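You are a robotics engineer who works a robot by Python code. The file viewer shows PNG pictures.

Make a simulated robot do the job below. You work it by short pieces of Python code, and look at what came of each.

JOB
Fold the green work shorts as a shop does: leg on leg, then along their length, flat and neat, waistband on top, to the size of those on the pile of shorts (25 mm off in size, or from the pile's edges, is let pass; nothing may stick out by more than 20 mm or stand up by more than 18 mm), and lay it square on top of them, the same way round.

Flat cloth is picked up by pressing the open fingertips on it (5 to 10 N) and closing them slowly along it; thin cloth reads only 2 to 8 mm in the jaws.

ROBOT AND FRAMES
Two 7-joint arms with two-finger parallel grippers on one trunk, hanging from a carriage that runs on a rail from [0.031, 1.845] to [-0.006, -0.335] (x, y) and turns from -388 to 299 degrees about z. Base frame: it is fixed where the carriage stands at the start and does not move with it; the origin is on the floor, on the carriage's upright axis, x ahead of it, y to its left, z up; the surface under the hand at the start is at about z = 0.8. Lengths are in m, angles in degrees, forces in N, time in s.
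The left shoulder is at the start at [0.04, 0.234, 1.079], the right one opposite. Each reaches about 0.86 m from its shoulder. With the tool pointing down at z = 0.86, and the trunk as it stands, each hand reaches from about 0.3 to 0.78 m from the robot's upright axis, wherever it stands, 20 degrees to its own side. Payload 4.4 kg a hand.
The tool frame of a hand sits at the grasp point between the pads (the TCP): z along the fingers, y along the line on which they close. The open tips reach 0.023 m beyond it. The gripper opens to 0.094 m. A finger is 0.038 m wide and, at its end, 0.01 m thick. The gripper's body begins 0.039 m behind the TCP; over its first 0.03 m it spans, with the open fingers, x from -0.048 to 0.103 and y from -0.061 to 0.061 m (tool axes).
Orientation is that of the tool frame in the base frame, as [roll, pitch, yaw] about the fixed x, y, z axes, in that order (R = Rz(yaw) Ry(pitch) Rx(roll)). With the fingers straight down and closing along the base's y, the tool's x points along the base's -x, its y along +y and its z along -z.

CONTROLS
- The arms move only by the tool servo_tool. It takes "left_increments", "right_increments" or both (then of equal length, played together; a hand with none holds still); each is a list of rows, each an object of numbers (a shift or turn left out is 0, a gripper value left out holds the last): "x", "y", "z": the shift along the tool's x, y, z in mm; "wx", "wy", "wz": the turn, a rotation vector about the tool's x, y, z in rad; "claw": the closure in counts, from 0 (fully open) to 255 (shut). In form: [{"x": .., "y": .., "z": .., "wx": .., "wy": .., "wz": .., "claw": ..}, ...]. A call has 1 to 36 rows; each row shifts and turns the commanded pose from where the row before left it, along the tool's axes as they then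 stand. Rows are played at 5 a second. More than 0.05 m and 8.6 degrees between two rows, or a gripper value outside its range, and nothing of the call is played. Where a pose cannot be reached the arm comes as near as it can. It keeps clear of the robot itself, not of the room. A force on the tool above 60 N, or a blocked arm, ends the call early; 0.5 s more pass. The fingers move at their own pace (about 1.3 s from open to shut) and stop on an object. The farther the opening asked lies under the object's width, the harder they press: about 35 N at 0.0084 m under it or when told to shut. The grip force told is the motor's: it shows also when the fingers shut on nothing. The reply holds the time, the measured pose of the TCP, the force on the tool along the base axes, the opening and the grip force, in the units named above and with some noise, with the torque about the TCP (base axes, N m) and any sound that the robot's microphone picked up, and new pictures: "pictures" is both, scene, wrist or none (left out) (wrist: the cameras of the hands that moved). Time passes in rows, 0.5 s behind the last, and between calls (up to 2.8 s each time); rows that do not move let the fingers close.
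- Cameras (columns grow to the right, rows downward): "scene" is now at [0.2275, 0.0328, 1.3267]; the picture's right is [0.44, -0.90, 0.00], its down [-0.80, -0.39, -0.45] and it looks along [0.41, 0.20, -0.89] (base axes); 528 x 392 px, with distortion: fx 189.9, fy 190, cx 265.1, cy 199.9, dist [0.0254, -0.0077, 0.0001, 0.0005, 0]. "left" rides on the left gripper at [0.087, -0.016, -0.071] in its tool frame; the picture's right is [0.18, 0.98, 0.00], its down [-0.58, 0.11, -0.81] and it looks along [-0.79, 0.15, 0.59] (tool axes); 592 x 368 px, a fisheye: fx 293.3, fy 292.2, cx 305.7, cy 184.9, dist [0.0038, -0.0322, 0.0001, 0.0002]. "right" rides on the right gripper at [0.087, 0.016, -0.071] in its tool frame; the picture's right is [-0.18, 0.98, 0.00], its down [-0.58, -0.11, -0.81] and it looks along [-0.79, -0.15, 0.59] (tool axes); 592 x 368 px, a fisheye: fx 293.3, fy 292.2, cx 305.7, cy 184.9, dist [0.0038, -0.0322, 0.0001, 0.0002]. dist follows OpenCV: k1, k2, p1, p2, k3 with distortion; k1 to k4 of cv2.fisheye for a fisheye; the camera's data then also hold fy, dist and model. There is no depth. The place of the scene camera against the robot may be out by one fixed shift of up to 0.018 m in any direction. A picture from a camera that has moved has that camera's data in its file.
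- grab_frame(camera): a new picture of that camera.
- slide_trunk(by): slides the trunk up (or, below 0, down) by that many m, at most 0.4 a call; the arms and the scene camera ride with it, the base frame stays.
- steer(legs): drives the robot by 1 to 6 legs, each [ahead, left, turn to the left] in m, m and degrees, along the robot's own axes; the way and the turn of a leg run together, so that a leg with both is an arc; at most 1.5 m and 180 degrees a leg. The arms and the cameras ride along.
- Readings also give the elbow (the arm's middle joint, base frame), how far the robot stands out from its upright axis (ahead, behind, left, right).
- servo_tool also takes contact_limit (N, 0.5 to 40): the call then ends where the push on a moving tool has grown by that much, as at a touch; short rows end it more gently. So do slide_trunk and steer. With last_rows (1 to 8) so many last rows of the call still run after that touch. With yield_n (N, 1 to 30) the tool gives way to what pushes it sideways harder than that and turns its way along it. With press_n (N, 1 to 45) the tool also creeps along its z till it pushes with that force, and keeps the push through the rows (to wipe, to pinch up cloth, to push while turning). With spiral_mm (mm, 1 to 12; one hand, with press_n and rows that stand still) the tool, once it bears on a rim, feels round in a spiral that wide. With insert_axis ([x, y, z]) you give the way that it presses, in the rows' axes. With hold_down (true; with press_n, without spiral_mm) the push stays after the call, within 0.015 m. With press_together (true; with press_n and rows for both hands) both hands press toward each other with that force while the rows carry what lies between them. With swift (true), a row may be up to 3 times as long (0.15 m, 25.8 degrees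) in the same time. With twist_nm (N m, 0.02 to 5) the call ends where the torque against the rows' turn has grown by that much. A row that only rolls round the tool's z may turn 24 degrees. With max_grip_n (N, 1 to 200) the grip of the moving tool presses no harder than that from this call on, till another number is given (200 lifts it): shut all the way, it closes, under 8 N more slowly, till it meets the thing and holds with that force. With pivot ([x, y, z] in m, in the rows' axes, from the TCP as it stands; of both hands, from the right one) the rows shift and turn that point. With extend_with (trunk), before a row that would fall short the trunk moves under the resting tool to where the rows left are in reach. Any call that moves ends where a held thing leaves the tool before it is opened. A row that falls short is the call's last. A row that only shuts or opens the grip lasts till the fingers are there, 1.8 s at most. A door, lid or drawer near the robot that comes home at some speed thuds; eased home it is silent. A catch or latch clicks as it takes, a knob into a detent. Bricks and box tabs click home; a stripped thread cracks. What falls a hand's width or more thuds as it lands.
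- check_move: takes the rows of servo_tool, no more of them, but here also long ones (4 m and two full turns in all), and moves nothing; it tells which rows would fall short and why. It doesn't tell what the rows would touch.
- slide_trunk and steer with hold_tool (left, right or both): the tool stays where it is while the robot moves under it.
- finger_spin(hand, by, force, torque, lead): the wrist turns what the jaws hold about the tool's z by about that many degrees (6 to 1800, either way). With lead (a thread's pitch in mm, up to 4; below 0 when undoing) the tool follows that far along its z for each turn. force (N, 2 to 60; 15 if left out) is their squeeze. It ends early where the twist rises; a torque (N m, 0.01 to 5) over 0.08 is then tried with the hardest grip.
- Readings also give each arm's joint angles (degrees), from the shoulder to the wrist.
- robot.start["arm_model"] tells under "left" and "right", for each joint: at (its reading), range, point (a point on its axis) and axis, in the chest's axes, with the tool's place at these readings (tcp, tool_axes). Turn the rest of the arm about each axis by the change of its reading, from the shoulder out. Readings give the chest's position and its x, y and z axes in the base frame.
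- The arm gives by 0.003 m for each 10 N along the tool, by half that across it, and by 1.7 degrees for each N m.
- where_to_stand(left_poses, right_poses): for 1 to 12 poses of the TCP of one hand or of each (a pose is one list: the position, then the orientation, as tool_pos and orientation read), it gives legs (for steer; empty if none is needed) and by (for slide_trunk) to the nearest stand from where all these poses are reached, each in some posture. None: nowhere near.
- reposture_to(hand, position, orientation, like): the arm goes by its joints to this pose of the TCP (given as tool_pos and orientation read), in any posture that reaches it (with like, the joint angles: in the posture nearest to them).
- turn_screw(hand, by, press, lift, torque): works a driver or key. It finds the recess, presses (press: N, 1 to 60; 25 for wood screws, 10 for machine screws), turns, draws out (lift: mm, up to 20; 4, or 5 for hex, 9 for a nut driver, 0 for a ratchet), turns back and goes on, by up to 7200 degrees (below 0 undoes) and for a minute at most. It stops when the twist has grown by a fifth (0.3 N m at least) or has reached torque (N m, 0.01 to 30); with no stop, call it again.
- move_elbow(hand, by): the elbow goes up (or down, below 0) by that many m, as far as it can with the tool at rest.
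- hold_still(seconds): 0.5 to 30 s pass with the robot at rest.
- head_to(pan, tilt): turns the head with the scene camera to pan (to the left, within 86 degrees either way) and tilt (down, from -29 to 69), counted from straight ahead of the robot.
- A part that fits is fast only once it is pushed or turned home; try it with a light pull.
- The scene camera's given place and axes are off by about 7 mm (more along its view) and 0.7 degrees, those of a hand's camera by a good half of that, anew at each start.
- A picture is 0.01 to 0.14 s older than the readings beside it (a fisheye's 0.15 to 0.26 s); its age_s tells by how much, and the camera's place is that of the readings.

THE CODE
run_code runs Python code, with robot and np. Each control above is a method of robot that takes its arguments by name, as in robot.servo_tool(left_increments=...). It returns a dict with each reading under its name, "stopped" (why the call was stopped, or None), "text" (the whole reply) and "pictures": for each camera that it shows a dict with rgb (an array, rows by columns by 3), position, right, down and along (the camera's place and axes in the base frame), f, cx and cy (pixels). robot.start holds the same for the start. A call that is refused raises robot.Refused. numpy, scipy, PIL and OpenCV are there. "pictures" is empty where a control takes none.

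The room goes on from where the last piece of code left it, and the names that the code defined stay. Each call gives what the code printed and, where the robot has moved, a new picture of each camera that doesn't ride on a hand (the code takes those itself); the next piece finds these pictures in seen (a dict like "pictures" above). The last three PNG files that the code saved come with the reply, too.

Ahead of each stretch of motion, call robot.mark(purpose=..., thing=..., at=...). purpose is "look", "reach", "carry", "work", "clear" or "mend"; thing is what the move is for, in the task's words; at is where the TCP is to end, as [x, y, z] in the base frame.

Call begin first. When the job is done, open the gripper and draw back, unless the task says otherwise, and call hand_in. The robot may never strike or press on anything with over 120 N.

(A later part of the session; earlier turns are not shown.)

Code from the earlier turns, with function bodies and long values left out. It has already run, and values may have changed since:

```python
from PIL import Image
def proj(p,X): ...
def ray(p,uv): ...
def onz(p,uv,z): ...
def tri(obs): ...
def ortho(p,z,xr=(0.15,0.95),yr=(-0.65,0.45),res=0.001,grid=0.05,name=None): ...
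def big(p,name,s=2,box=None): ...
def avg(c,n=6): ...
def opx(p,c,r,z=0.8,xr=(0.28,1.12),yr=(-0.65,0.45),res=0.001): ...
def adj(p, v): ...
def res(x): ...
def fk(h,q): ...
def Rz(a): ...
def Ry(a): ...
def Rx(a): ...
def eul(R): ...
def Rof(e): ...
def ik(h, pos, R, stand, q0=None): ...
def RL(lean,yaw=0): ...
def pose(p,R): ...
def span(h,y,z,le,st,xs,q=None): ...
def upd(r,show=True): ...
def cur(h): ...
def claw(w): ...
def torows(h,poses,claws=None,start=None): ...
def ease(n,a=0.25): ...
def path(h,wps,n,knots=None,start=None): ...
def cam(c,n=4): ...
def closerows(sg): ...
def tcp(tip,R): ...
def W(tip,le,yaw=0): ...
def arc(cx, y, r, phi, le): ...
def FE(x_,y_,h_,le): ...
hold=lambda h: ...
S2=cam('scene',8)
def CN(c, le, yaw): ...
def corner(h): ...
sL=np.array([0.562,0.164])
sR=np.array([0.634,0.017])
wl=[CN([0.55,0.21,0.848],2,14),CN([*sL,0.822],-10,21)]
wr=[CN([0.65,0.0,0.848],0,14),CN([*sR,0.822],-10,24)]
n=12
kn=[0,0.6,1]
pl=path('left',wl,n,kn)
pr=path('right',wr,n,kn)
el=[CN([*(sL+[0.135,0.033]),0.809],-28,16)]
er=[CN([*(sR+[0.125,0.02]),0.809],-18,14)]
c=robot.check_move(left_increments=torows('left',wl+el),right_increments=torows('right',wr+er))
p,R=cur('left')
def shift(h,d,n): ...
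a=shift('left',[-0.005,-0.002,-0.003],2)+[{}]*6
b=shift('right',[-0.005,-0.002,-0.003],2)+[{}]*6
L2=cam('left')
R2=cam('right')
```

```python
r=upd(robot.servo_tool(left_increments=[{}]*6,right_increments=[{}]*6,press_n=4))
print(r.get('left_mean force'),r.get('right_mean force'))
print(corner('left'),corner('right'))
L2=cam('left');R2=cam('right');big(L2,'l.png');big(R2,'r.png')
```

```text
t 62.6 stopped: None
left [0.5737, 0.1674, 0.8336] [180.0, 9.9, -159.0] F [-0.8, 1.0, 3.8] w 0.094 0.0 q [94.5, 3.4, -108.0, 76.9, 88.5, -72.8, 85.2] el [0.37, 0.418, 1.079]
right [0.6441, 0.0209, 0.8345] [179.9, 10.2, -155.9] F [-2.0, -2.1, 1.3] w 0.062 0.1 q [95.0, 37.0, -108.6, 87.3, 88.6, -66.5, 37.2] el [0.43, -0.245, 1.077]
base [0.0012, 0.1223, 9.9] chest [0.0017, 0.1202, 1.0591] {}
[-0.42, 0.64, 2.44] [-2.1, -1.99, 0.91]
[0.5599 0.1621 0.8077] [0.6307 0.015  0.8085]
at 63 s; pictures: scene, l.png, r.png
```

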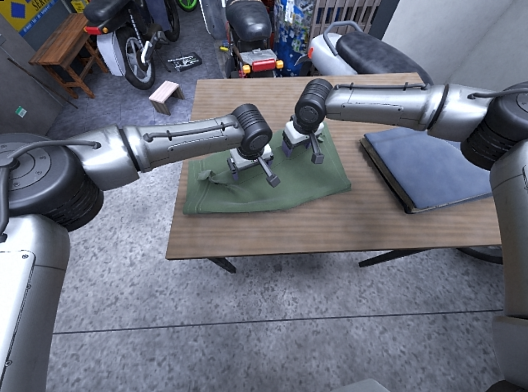

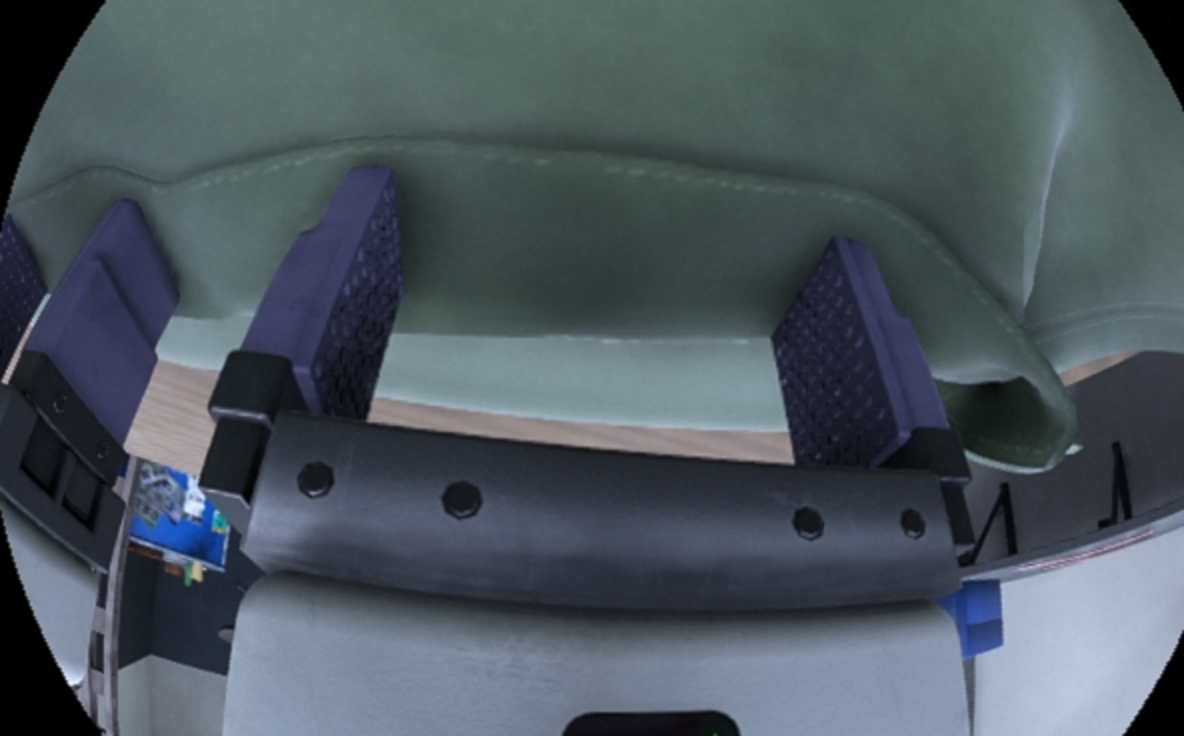

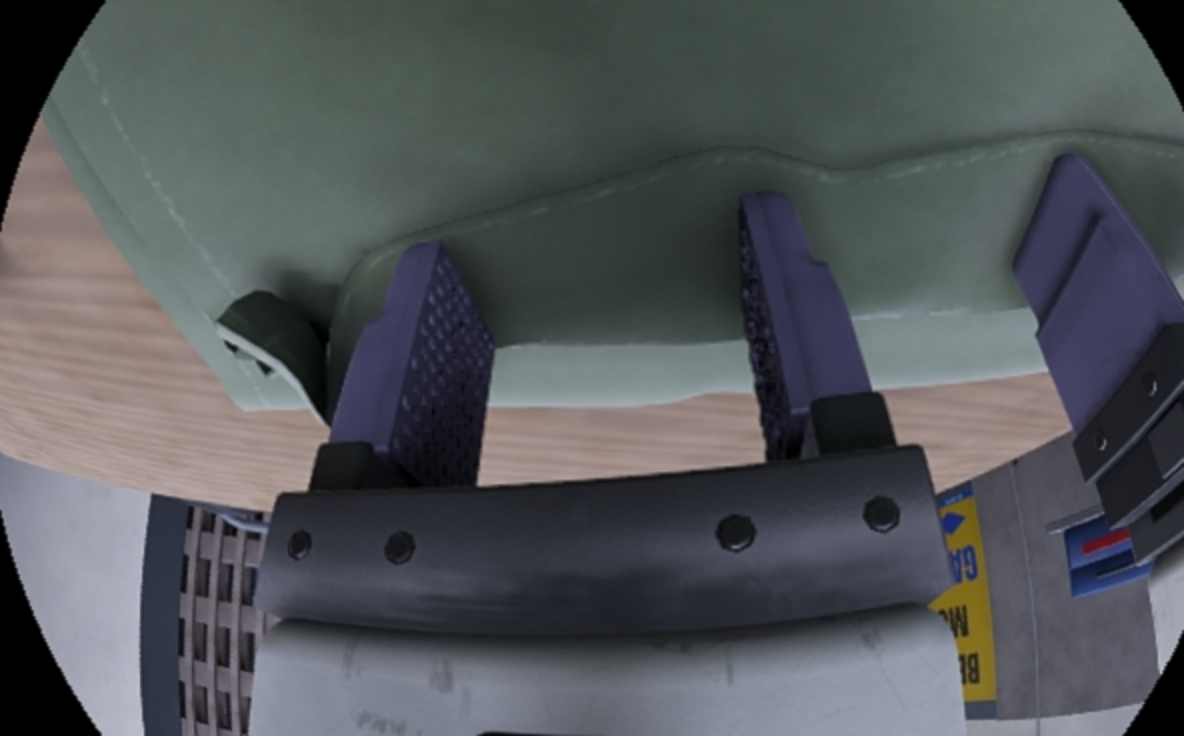

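```python
cL=corner('left');cR=corner('right')
eL=np.array([cL[0]+0.135,cL[1]+0.033,0.8085]);eR=np.array([cR[0]+0.125,cR[1]+0.02,0.8082])
def stroke(h,c0,c1,le0,le1,y0,y1,n,s0=0,s1=1,z=None):
    out=[]
    for s in s0+(s1-s0)*ease(n):
        c=c0+(c1-c0)*s;c[2]=c1[2] if z is None else z
        out.append(CN(c,le0+(le1-le0)*s,y0+(y1-y0)*s))
    return out
n=10
pl=stroke('left',cL,eL,-10,-28,21,16,n,0,0.45);pr=stroke('right',cR,eR,-10,-18,24,14,n,0,0.45)
robot.mark(purpose='mend',thing='the green work shorts',at=[float(v) for v in CN(eR,-18,14)[0]])
r=upd(robot.servo_tool(left_increments=torows('left',pl),right_increments=torows('right',pr)))
print(corner('left'),corner('right'))
L2=cam('left');R2=cam('right');big(L2,'l.png');big(R2,'r.png')
S2=cam('scene',8);ortho(S2,0.805,name='o1.png',xr=(0.3,0.9),yr=(-0.25,0.45),res=0.0007)
```

```text
t 64.9 stopped: None
left [0.6302, 0.1803, 0.8363] [-179.9, 18.2, -161.1] F [-3.1, 1.1, 2.9] w 0.094 0.0 q [93.6, 0.8, -108.8, 67.2, 82.4, -69.6, 78.7] el [0.372, 0.401, 1.073]
right [0.6994, 0.0292, 0.8351] [179.9, 13.5, -160.4] F [-3.4, -3.2, 2.1] w 0.062 0.0 q [92.6, 31.8, -106.2, 74.1, 88.6, -65.0, 34.5] el [0.442, -0.213, 1.066]
base [0.0012, 0.1223, 9.9] chest [0.0015, 0.1202, 1.0591] {}
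[0.6199 0.1767 0.8085] [0.687  0.0248 0.8083]
at 65 s; pictures: scene, l.png, r.png, o1.png
```

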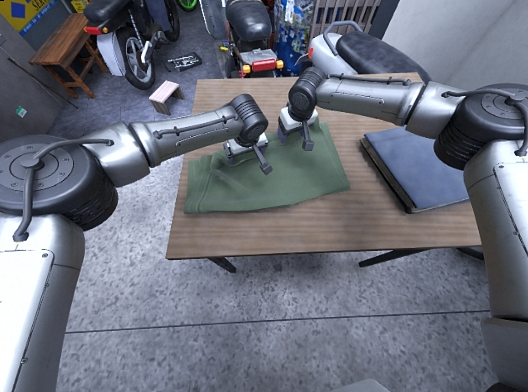

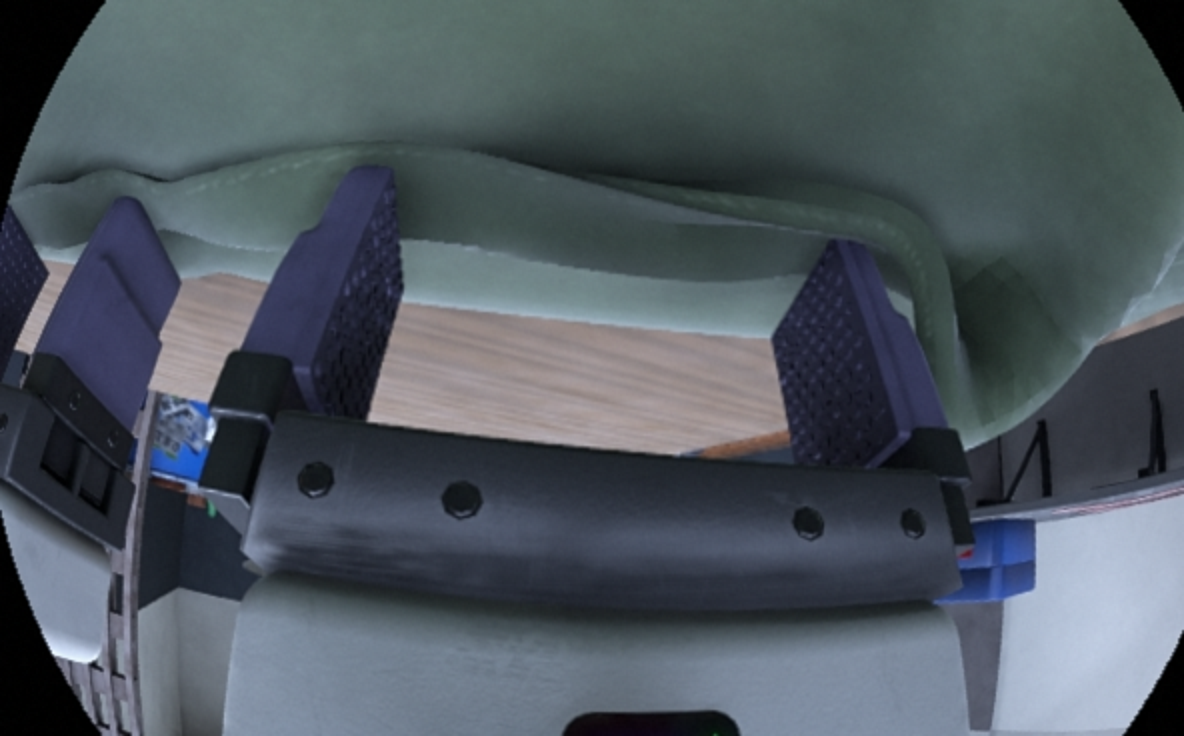

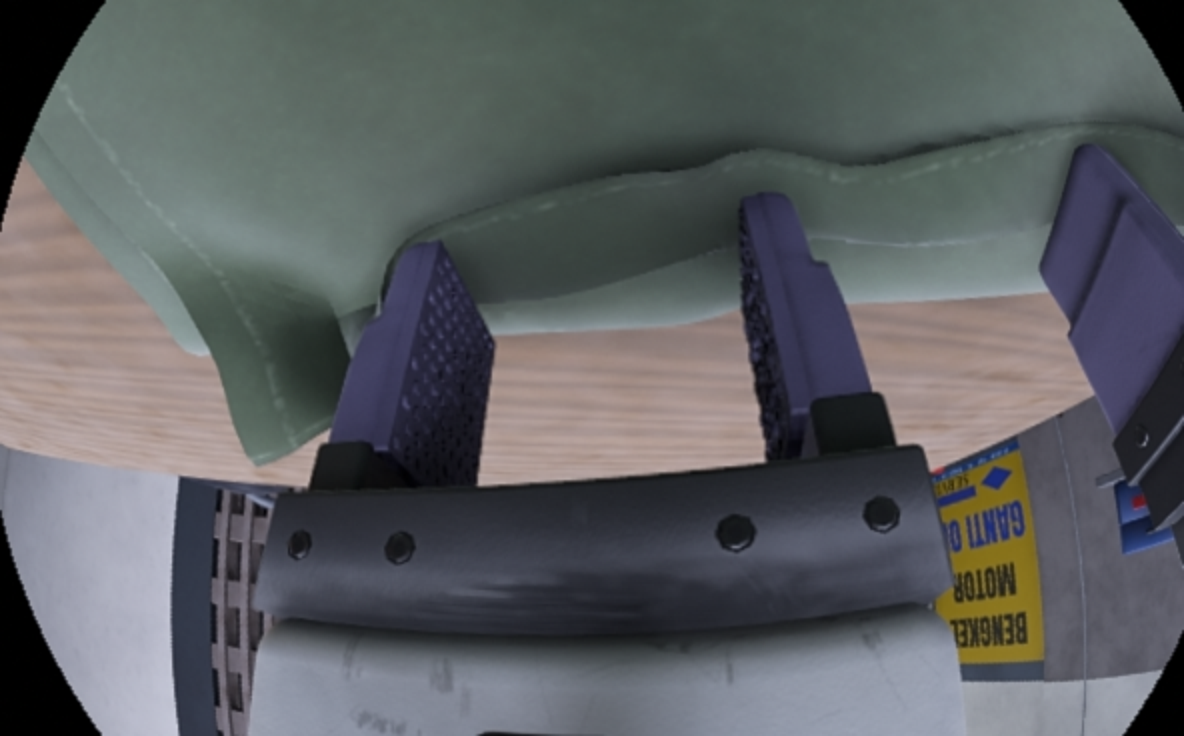

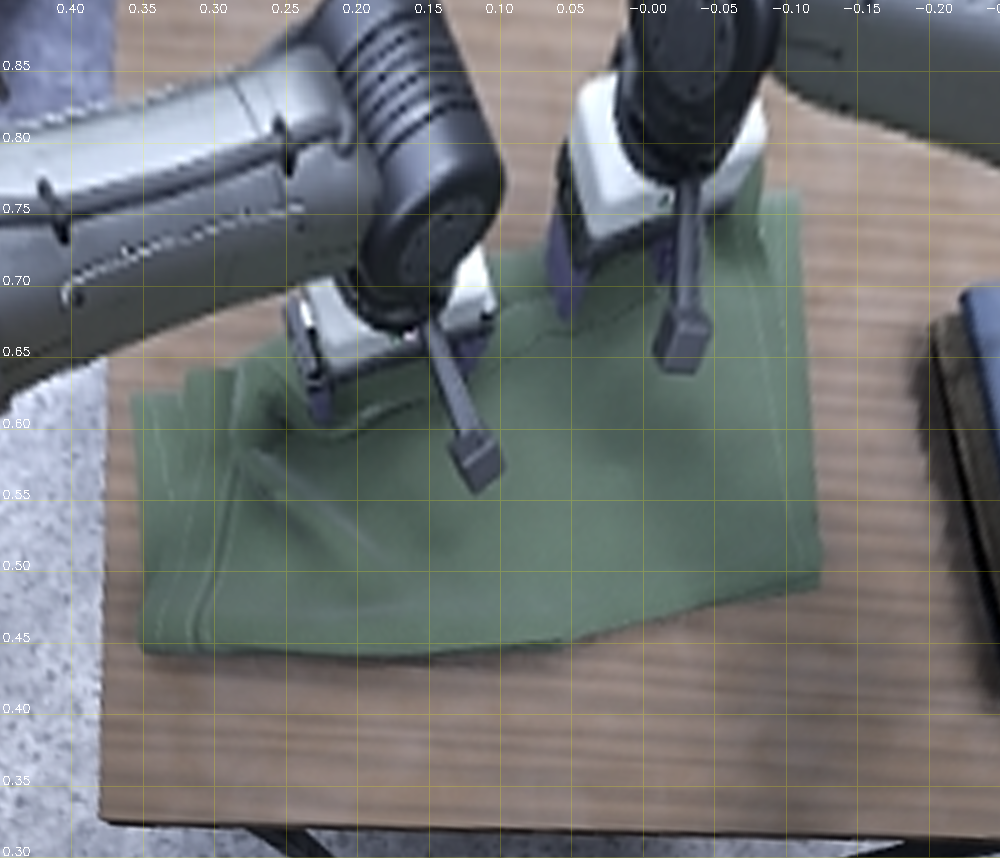

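```python
eL[2]=0.8088;eR[2]=0.8086
n=8
pl=stroke('left',cL,eL,-10,-28,21,16,n,0.45,0.77);pr=stroke('right',cR,eR,-10,-18,24,14,n,0.45,0.77)
r=upd(robot.servo_tool(left_increments=torows('left',pl),right_increments=torows('right',pr)))
print(corner('left'),corner('right'))
L2=cam('left');R2=cam('right');big(L2,'l.png');big(R2,'r.png')
S2=cam('scene',8);ortho(S2,0.805,name='o1.png',xr=(0.3,0.9),yr=(-0.25,0.45),res=0.0007)
```

```text
t 67.1 stopped: None
left [0.6721, 0.191, 0.8373] [-180.0, 23.8, -162.7] F [-2.2, 1.2, 2.1] w 0.094 0.0 q [93.0, -2.0, -110.6, 58.2, 80.2, -65.4, 73.0] el [0.374, 0.383, 1.067]
right [0.738, 0.0332, 0.8352] [-179.8, 16.2, -163.7] F [-2.0, -2.0, -0.7] w 0.062 0.1 q [91.6, 27.4, -105.9, 63.8, 89.1, -63.2, 32.4] el [0.45, -0.185, 1.06]
base [0.0012, 0.1223, 9.9] chest [0.0016, 0.1204, 1.0586] {}
[0.6644 0.1886 0.8086] [0.7267 0.0298 0.8078]
at 67 s; pictures: scene, l.png, r.png, o1.png
```

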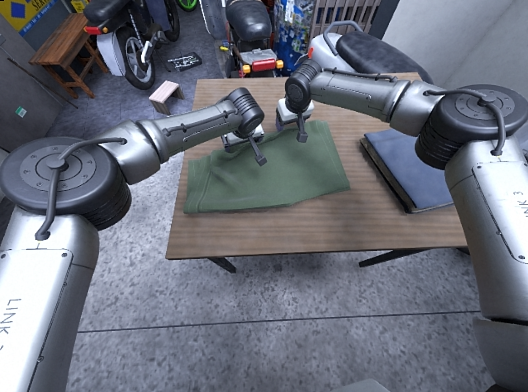

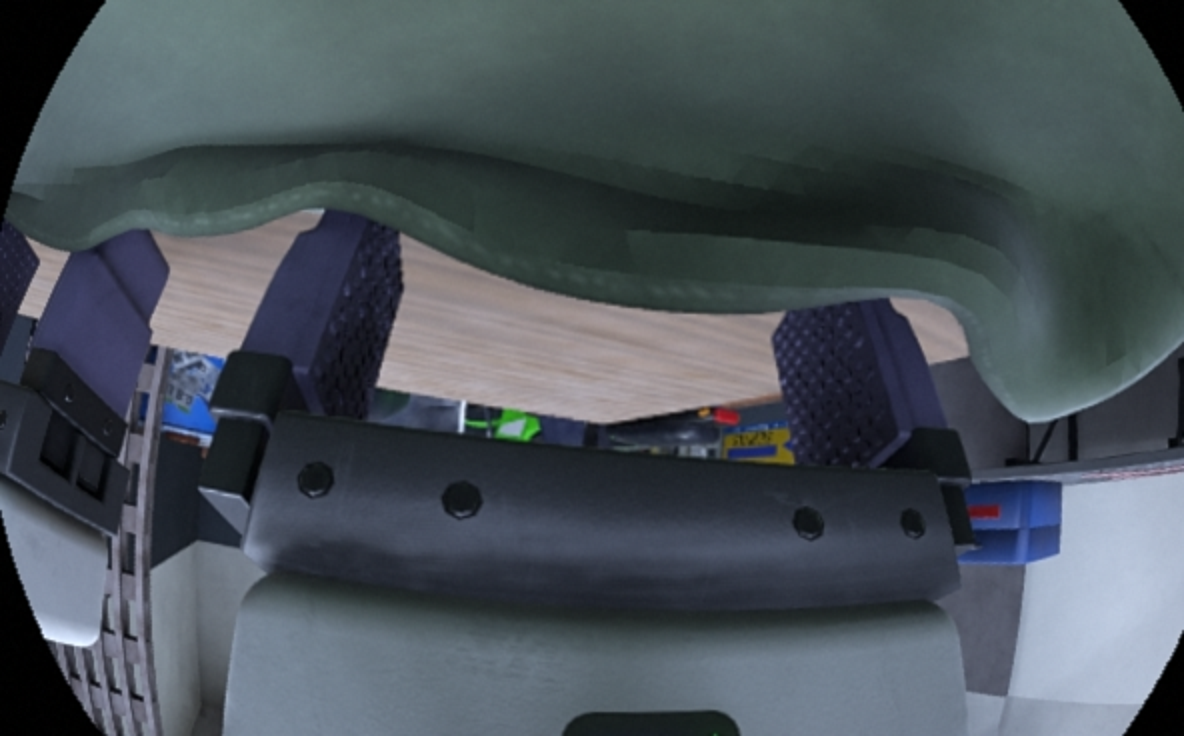

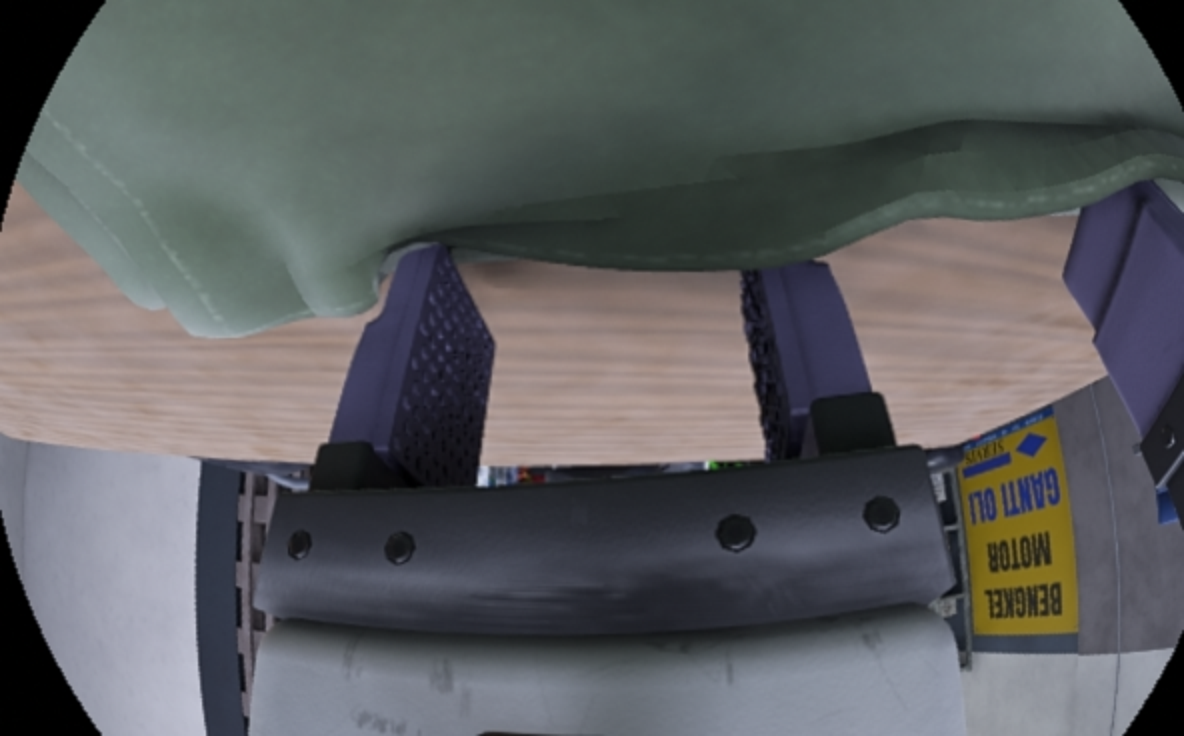

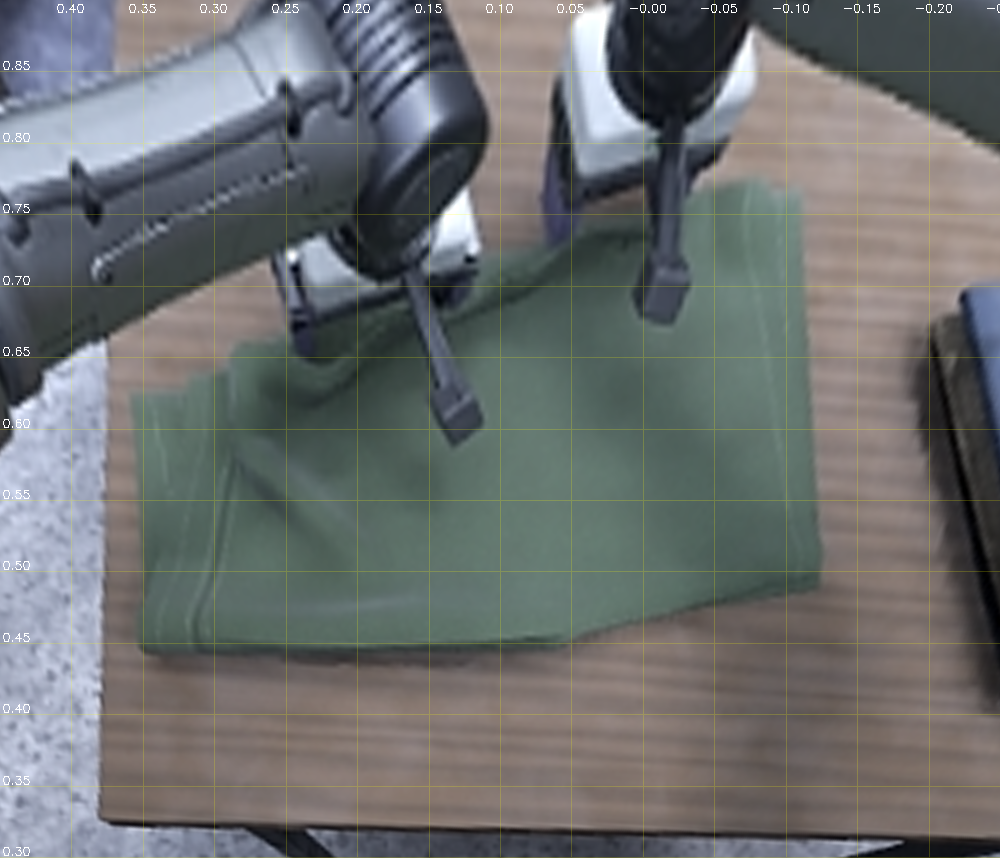

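```python
wl=[CN(eL+[-0.003,0,0.002],-28,16),CN(eL+[0.002,0.0,0.045],-28,14)]
wr=[CN(eR+[0.0,0,0.002],-19,14),CN(eR+[0.006,0.0,0.045],-20,12)]
n=9;kn=[0,0.45,1]
pl=path('left',wl,n,kn);pr=path('right',wr,n,kn)
a,b=torows('left',pl),torows('right',pr)
c=robot.check_move(left_increments=a,right_increments=b);print(c['text'])
if c['text'].startswith('every'):
    r=upd(robot.servo_tool(left_increments=a,right_increments=b))
    L2=cam('left');R2=cam('right');big(L2,'l.png');big(R2,'r.png')
    S2=cam('scene',8);ortho(S2,0.805,name='o1.png',xr=(0.3,0.9),yr=(-0.25,0.45),res=0.0007)
```

```text
every row is in reach
t 69.4 stopped: None
left [0.703, 0.1965, 0.883] [179.9, 28.1, -166.1] F [-0.4, 0.7, 0.2] w 0.094 0.0 q [95.6, -3.4, -109.6, 52.5, 80.8, -64.2, 65.5] el [0.374, 0.374, 1.085]
right [0.7722, 0.0372, 0.8821] [179.9, 20.1, -168.0] F [-2.5, -2.3, 1.5] w 0.062 0.0 q [94.4, 23.9, -105.3, 55.8, 90.5, -63.7, 32.0] el [0.453, -0.162, 1.078]
base [0.0012, 0.1223, 9.9] chest [0.0017, 0.1204, 1.0592] {}
at 69 s; pictures: scene, l.png, r.png, o1.png
```

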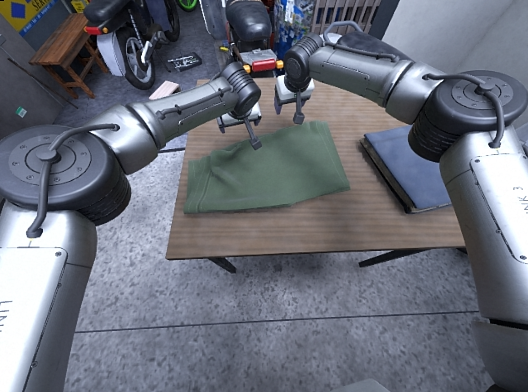

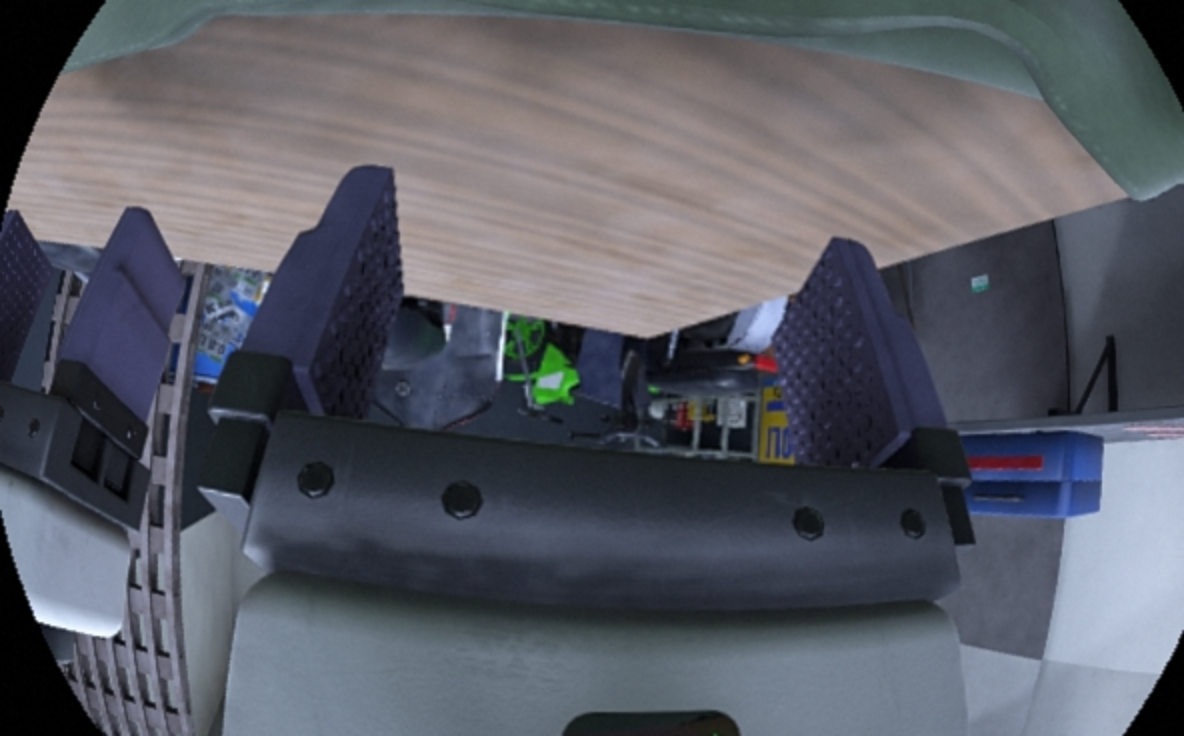

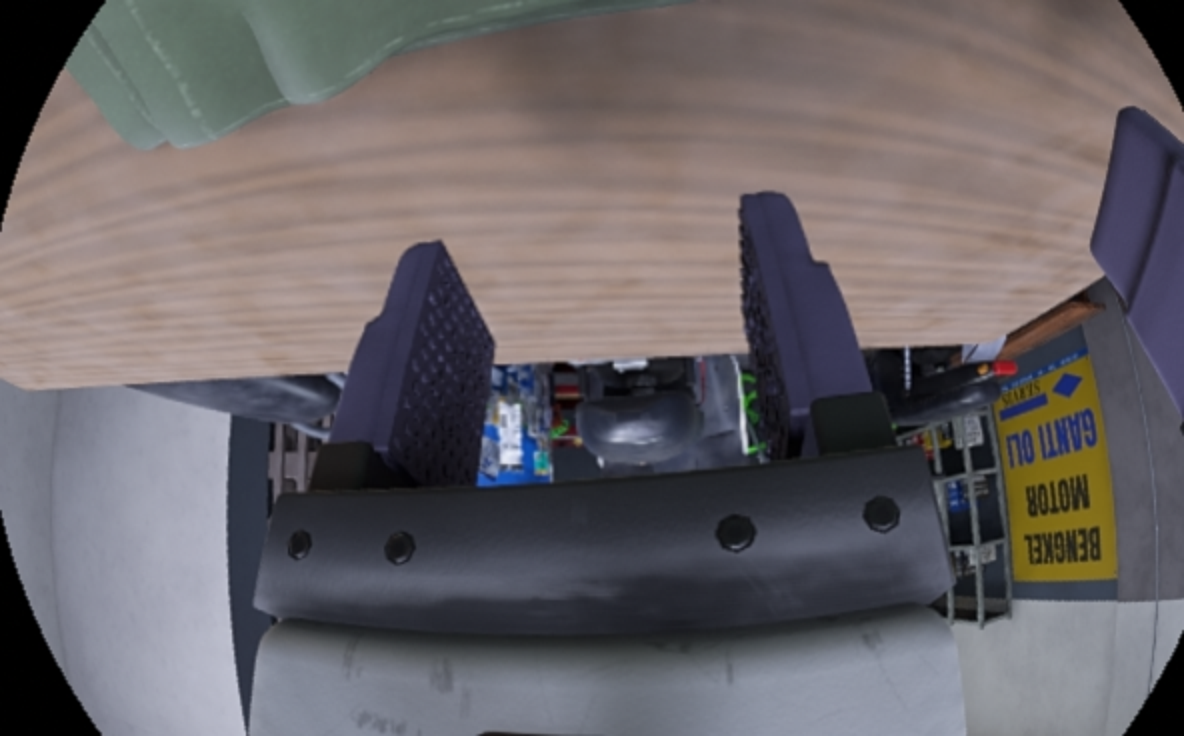

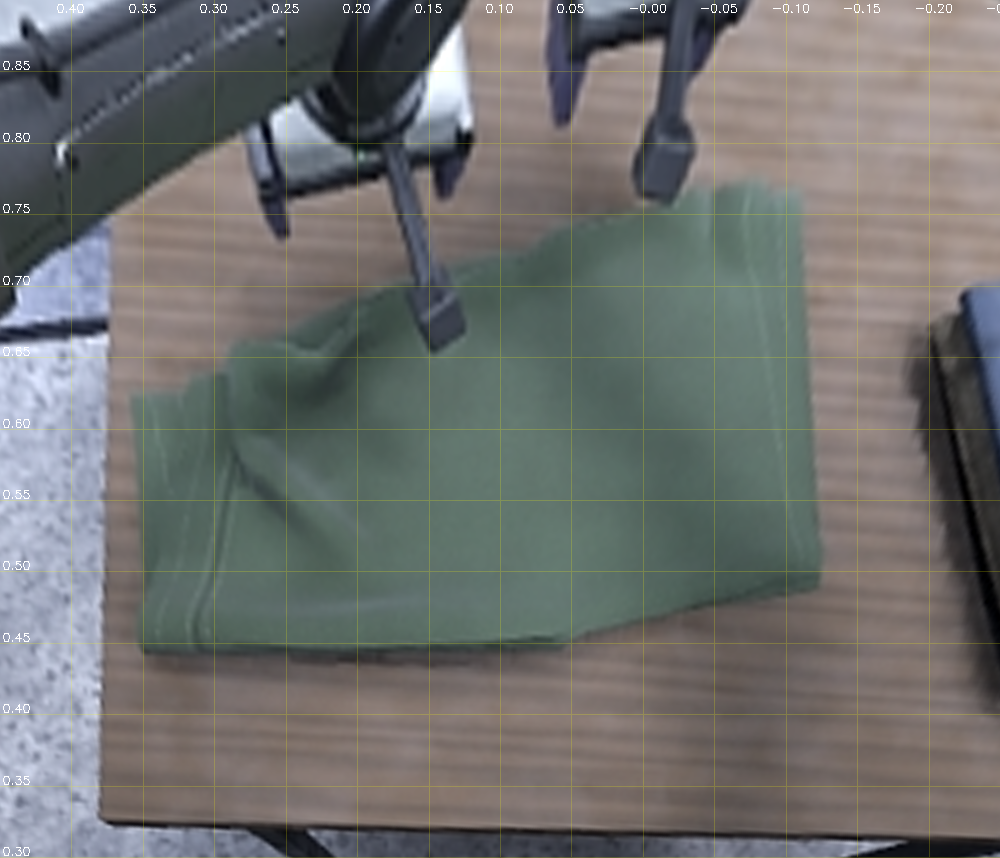

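```python
wl=[((0.65,0.27,0.892),RL(-12,6)),((0.602,0.305,0.862),RL(0,0))]
wr=[((0.755,-0.03,0.89),RL(-10,6)),((0.738,-0.076,0.862),RL(0,0))]
n=11;kn=[0,0.55,1]
pl=path('left',wl,n,kn);pr=path('right',wr,n,kn)
a,b=torows('left',pl,[claw(0.004)]*n),torows('right',pr,[claw(0.004)]*n)
c=robot.check_move(left_increments=torows('left',wl+[((0.60,0.345,0.828),RL(0))]),right_increments=torows('right',wr+[((0.738,-0.10,0.828),RL(0))]));print(c['text'])
if c['text'].startswith('every'):
    robot.mark(purpose='mend',thing='the green work shorts',at=[0.602,0.305,0.829])
    r=upd(robot.servo_tool(left_increments=a,right_increments=b))
    L2=cam('left');R2=cam('right');big(L2,'l.png');big(R2,'r.png')
    a=ortho(L2,0.806,xr=(0.52,0.72),yr=(0.18,0.38),res=0.0004,grid=0.02);b=ortho(R2,0.806,xr=(0.64,0.84),yr=(-0.15,0.05),res=0.0004,grid=0.02)
    Image.fromarray(np.hstack([a[:500],b[:500]])).save('o1.png')
```

```text
every row is in reach
t 72.0 stopped: None
left [0.6014, 0.3042, 0.8616] [180.0, -0.1, 179.7] F [-0.4, 1.6, 0.8] w 0.0048 0.0 q [94.7, 16.7, -104.3, 71.4, 98.6, -79.3, 42.7] el [0.346, 0.501, 1.08]
right [0.7377, -0.0764, 0.8624] [-179.7, 0.2, -179.8] F [-1.0, 0.9, 0.1] w 0.0036 0.1 q [93.5, 31.4, -105.6, 52.5, 100.5, -81.0, 30.0] el [0.443, -0.21, 1.07]
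base [0.0012, 0.1223, 9.9] chest [0.0017, 0.1202, 1.0577] {}
at 72 s; pictures: scene, l.png, r.png, o1.png
```

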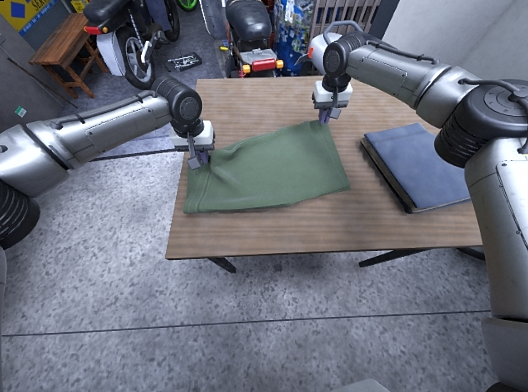

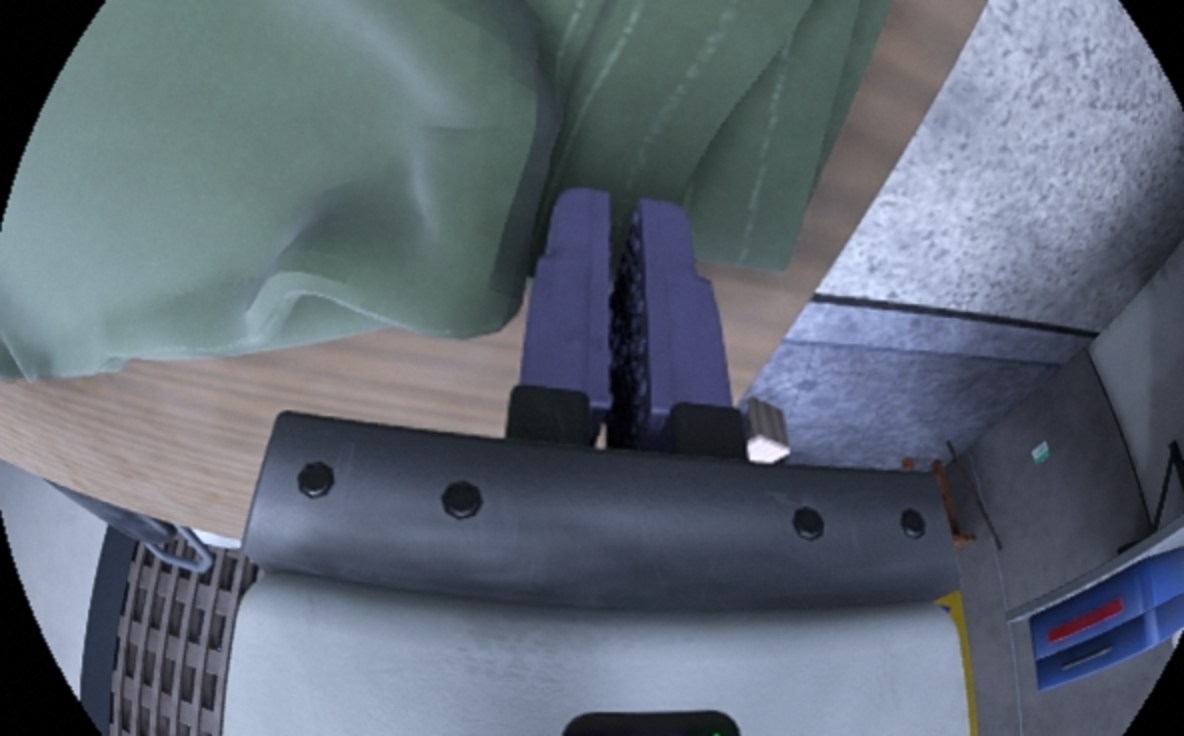

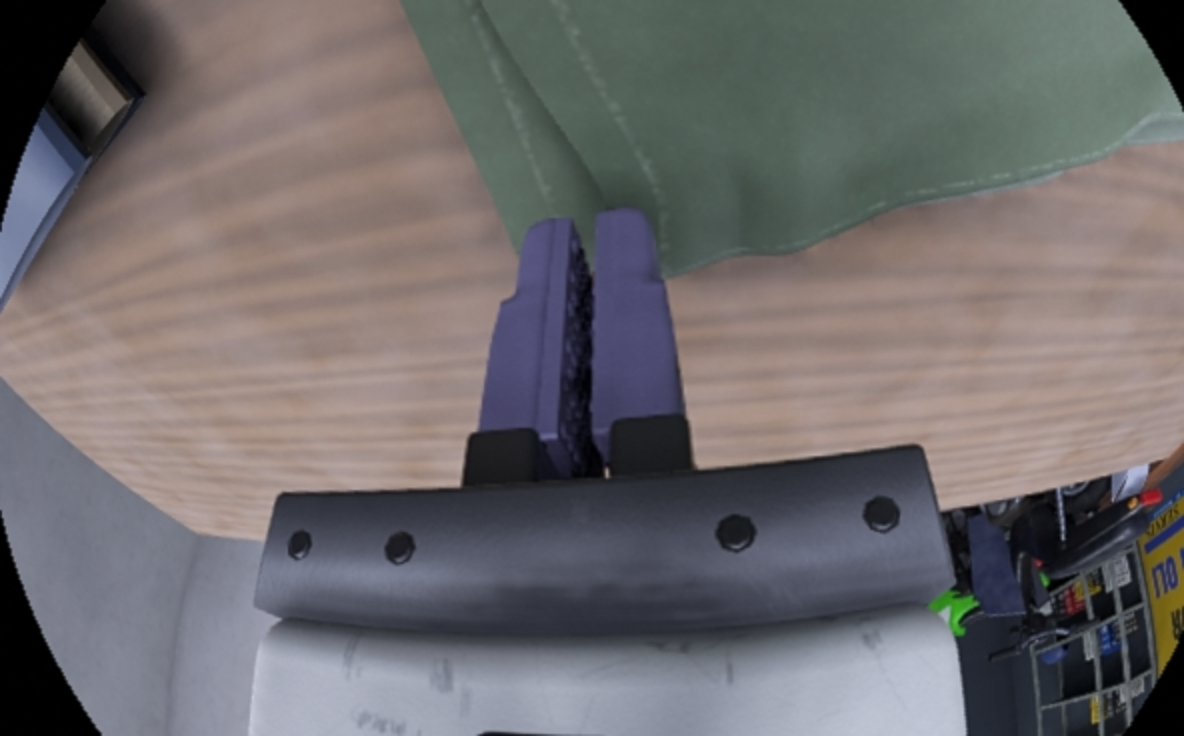

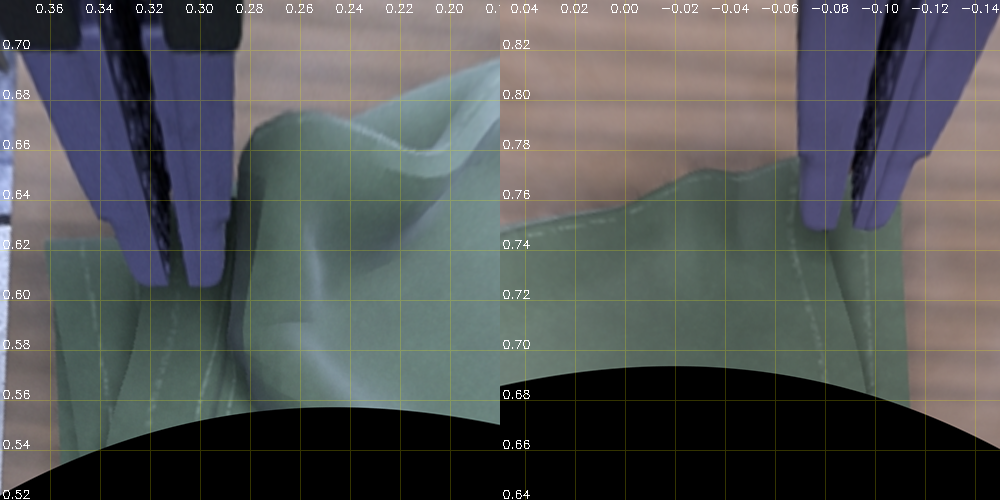

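```python
n=6
pl=path('left',[((0.606,0.307,0.8295),RL(0))],n);pr=path('right',[((0.742,-0.069,0.829),RL(0))],n)
r=upd(robot.servo_tool(left_increments=torows('left',pl),right_increments=torows('right',pr)))
r=upd(robot.servo_tool(left_increments=[{}]*4,right_increments=[{}]*4,press_n=3.5))
L2=cam('left');R2=cam('right');big(L2,'l.png');big(R2,'r.png')
```

```text
t 73.9 stopped: None
left [0.6069, 0.3078, 0.83] [-179.9, 0.4, -179.7] F [-0.7, 1.9, 3.7] w 0.0035 0.0 q [91.7, 16.0, -105.5, 69.2, 96.8, -76.3, 42.2] el [0.348, 0.497, 1.064]
right [0.7419, -0.0682, 0.8294] [179.8, 0.2, 179.6] F [-2.1, -2.4, 2.6] w 0.0036 0.0 q [89.6, 29.4, -104.9, 49.1, 99.8, -78.3, 29.4] el [0.446, -0.197, 1.051]
base [0.0012, 0.1223, 9.9] chest [0.0019, 0.1204, 1.0613] {}
t 74.9 stopped: None
left [0.6069, 0.3077, 0.8301] [-179.9, 0.4, -179.7] F [-0.7, 1.9, 3.6] w 0.0035 0.0 q [91.7, 16.0, -105.5, 69.2, 96.8, -76.3, 42.3] el [0.348, 0.497, 1.064]
right [0.7422, -0.0684, 0.829] [179.8, 0.1, 179.6] F [-2.4, -2.9, 2.8] w 0.0036 0.1 q [89.6, 29.3, -104.8, 48.9, 99.8, -78.3, 29.3] el [0.447, -0.197, 1.051]
base [0.0012, 0.1223, 9.9] chest [0.0019, 0.1204, 1.0613] {}
at 75 s; pictures: scene, l.png, r.png
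```

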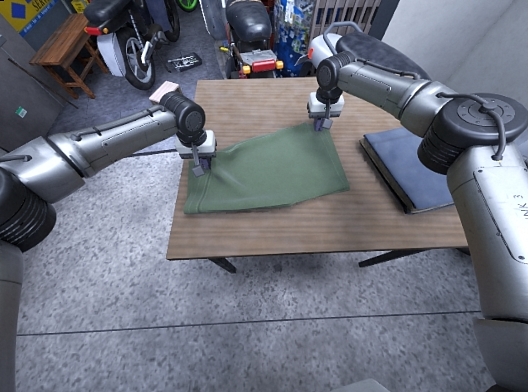

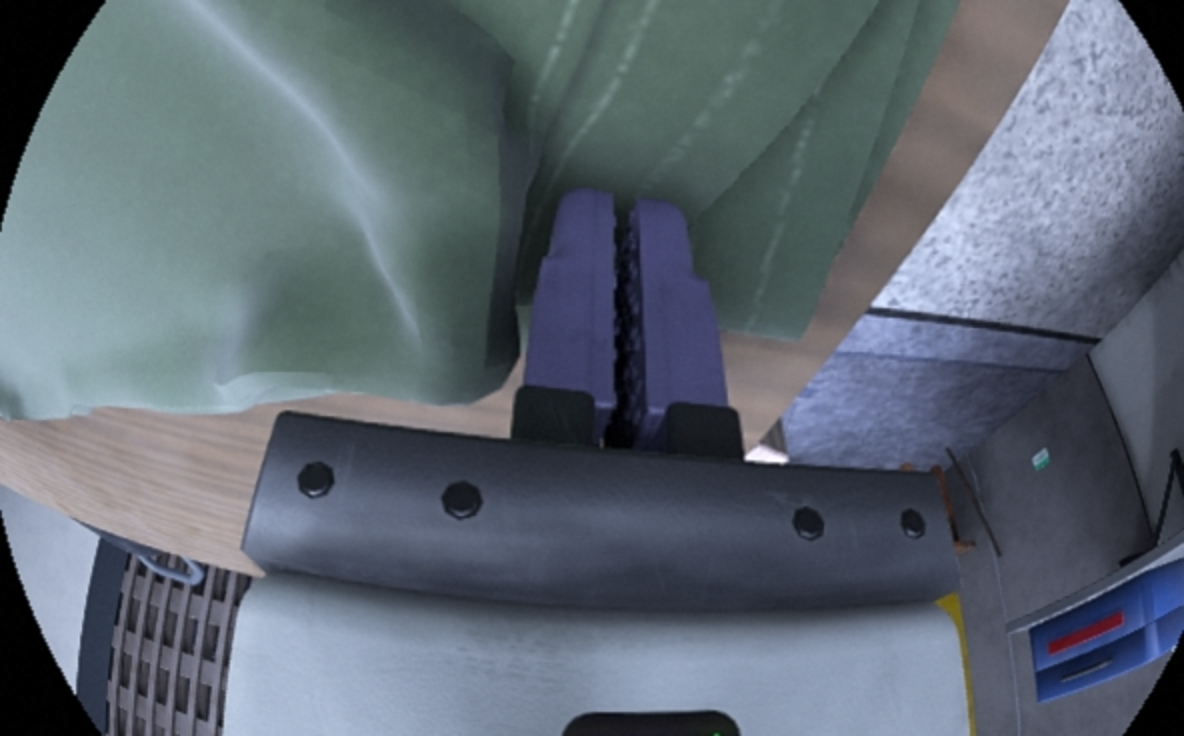

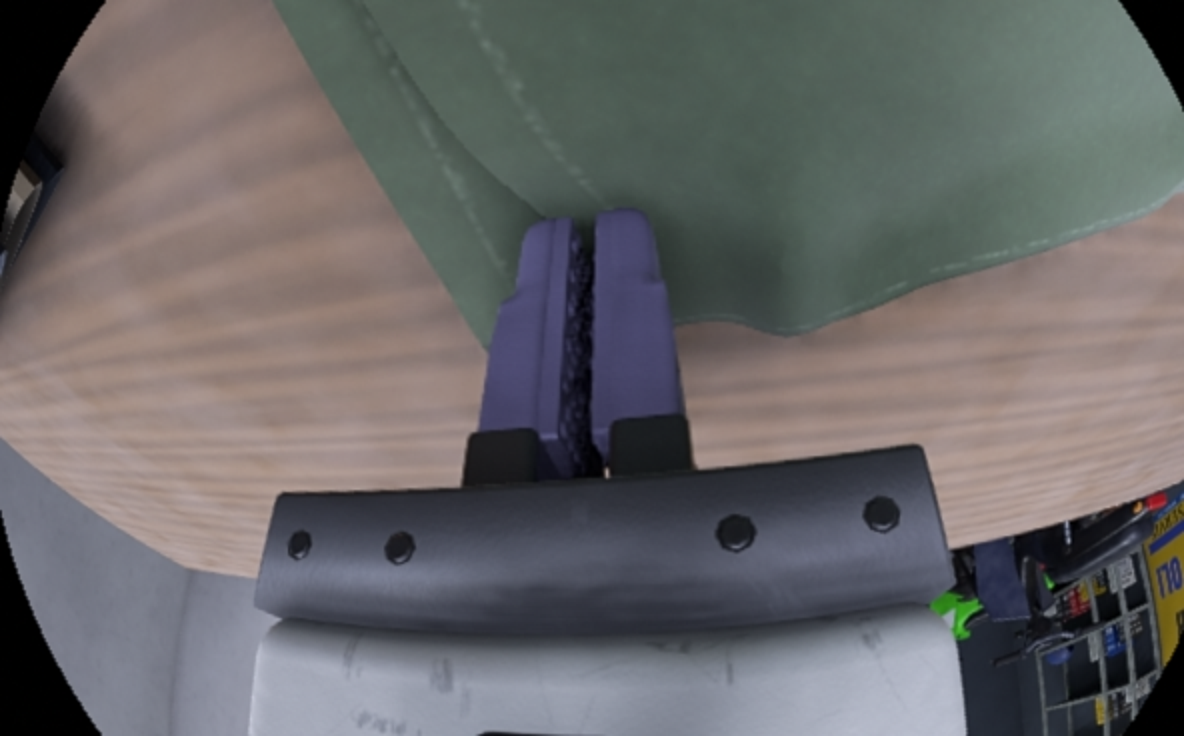

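```python
n=8
pl=path('left',[(cur('left')[0]+[-0.005,0.037,0],RL(0))],n);pr=path('right',[(cur('right')[0]+[-0.003,-0.025,0],RL(0))],n)
r=upd(robot.servo_tool(left_increments=torows('left',pl),right_increments=torows('right',pr),press_n=3))
L2=cam('left');R2=cam('right');big(L2,'l.png');big(R2,'r.png')
S2=cam('scene',8);ortho(S2,0.805,name='o1.png',xr=(0.3,0.9),yr=(-0.25,0.45),res=0.0007)
```

```text
t 76.9 stopped: None
left [0.6021, 0.3439, 0.8303] [179.9, 0.1, 179.8] F [-0.6, -0.3, 2.8] w 0.0038 0.7 q [91.6, 20.3, -105.1, 71.2, 96.1, -76.8, 39.5] el [0.337, 0.523, 1.063]
right [0.7394, -0.0933, 0.8283] [-179.9, -0.3, -179.8] F [-2.1, -1.2, 3.1] w 0.0038 0.4 q [89.5, 32.0, -104.5, 50.1, 99.3, -78.8, 27.3] el [0.442, -0.214, 1.05]
base [0.0012, 0.1223, 9.9] chest [0.0021, 0.1203, 1.0613] {}
at 77 s; pictures: scene, l.png, r.png, o1.png
```

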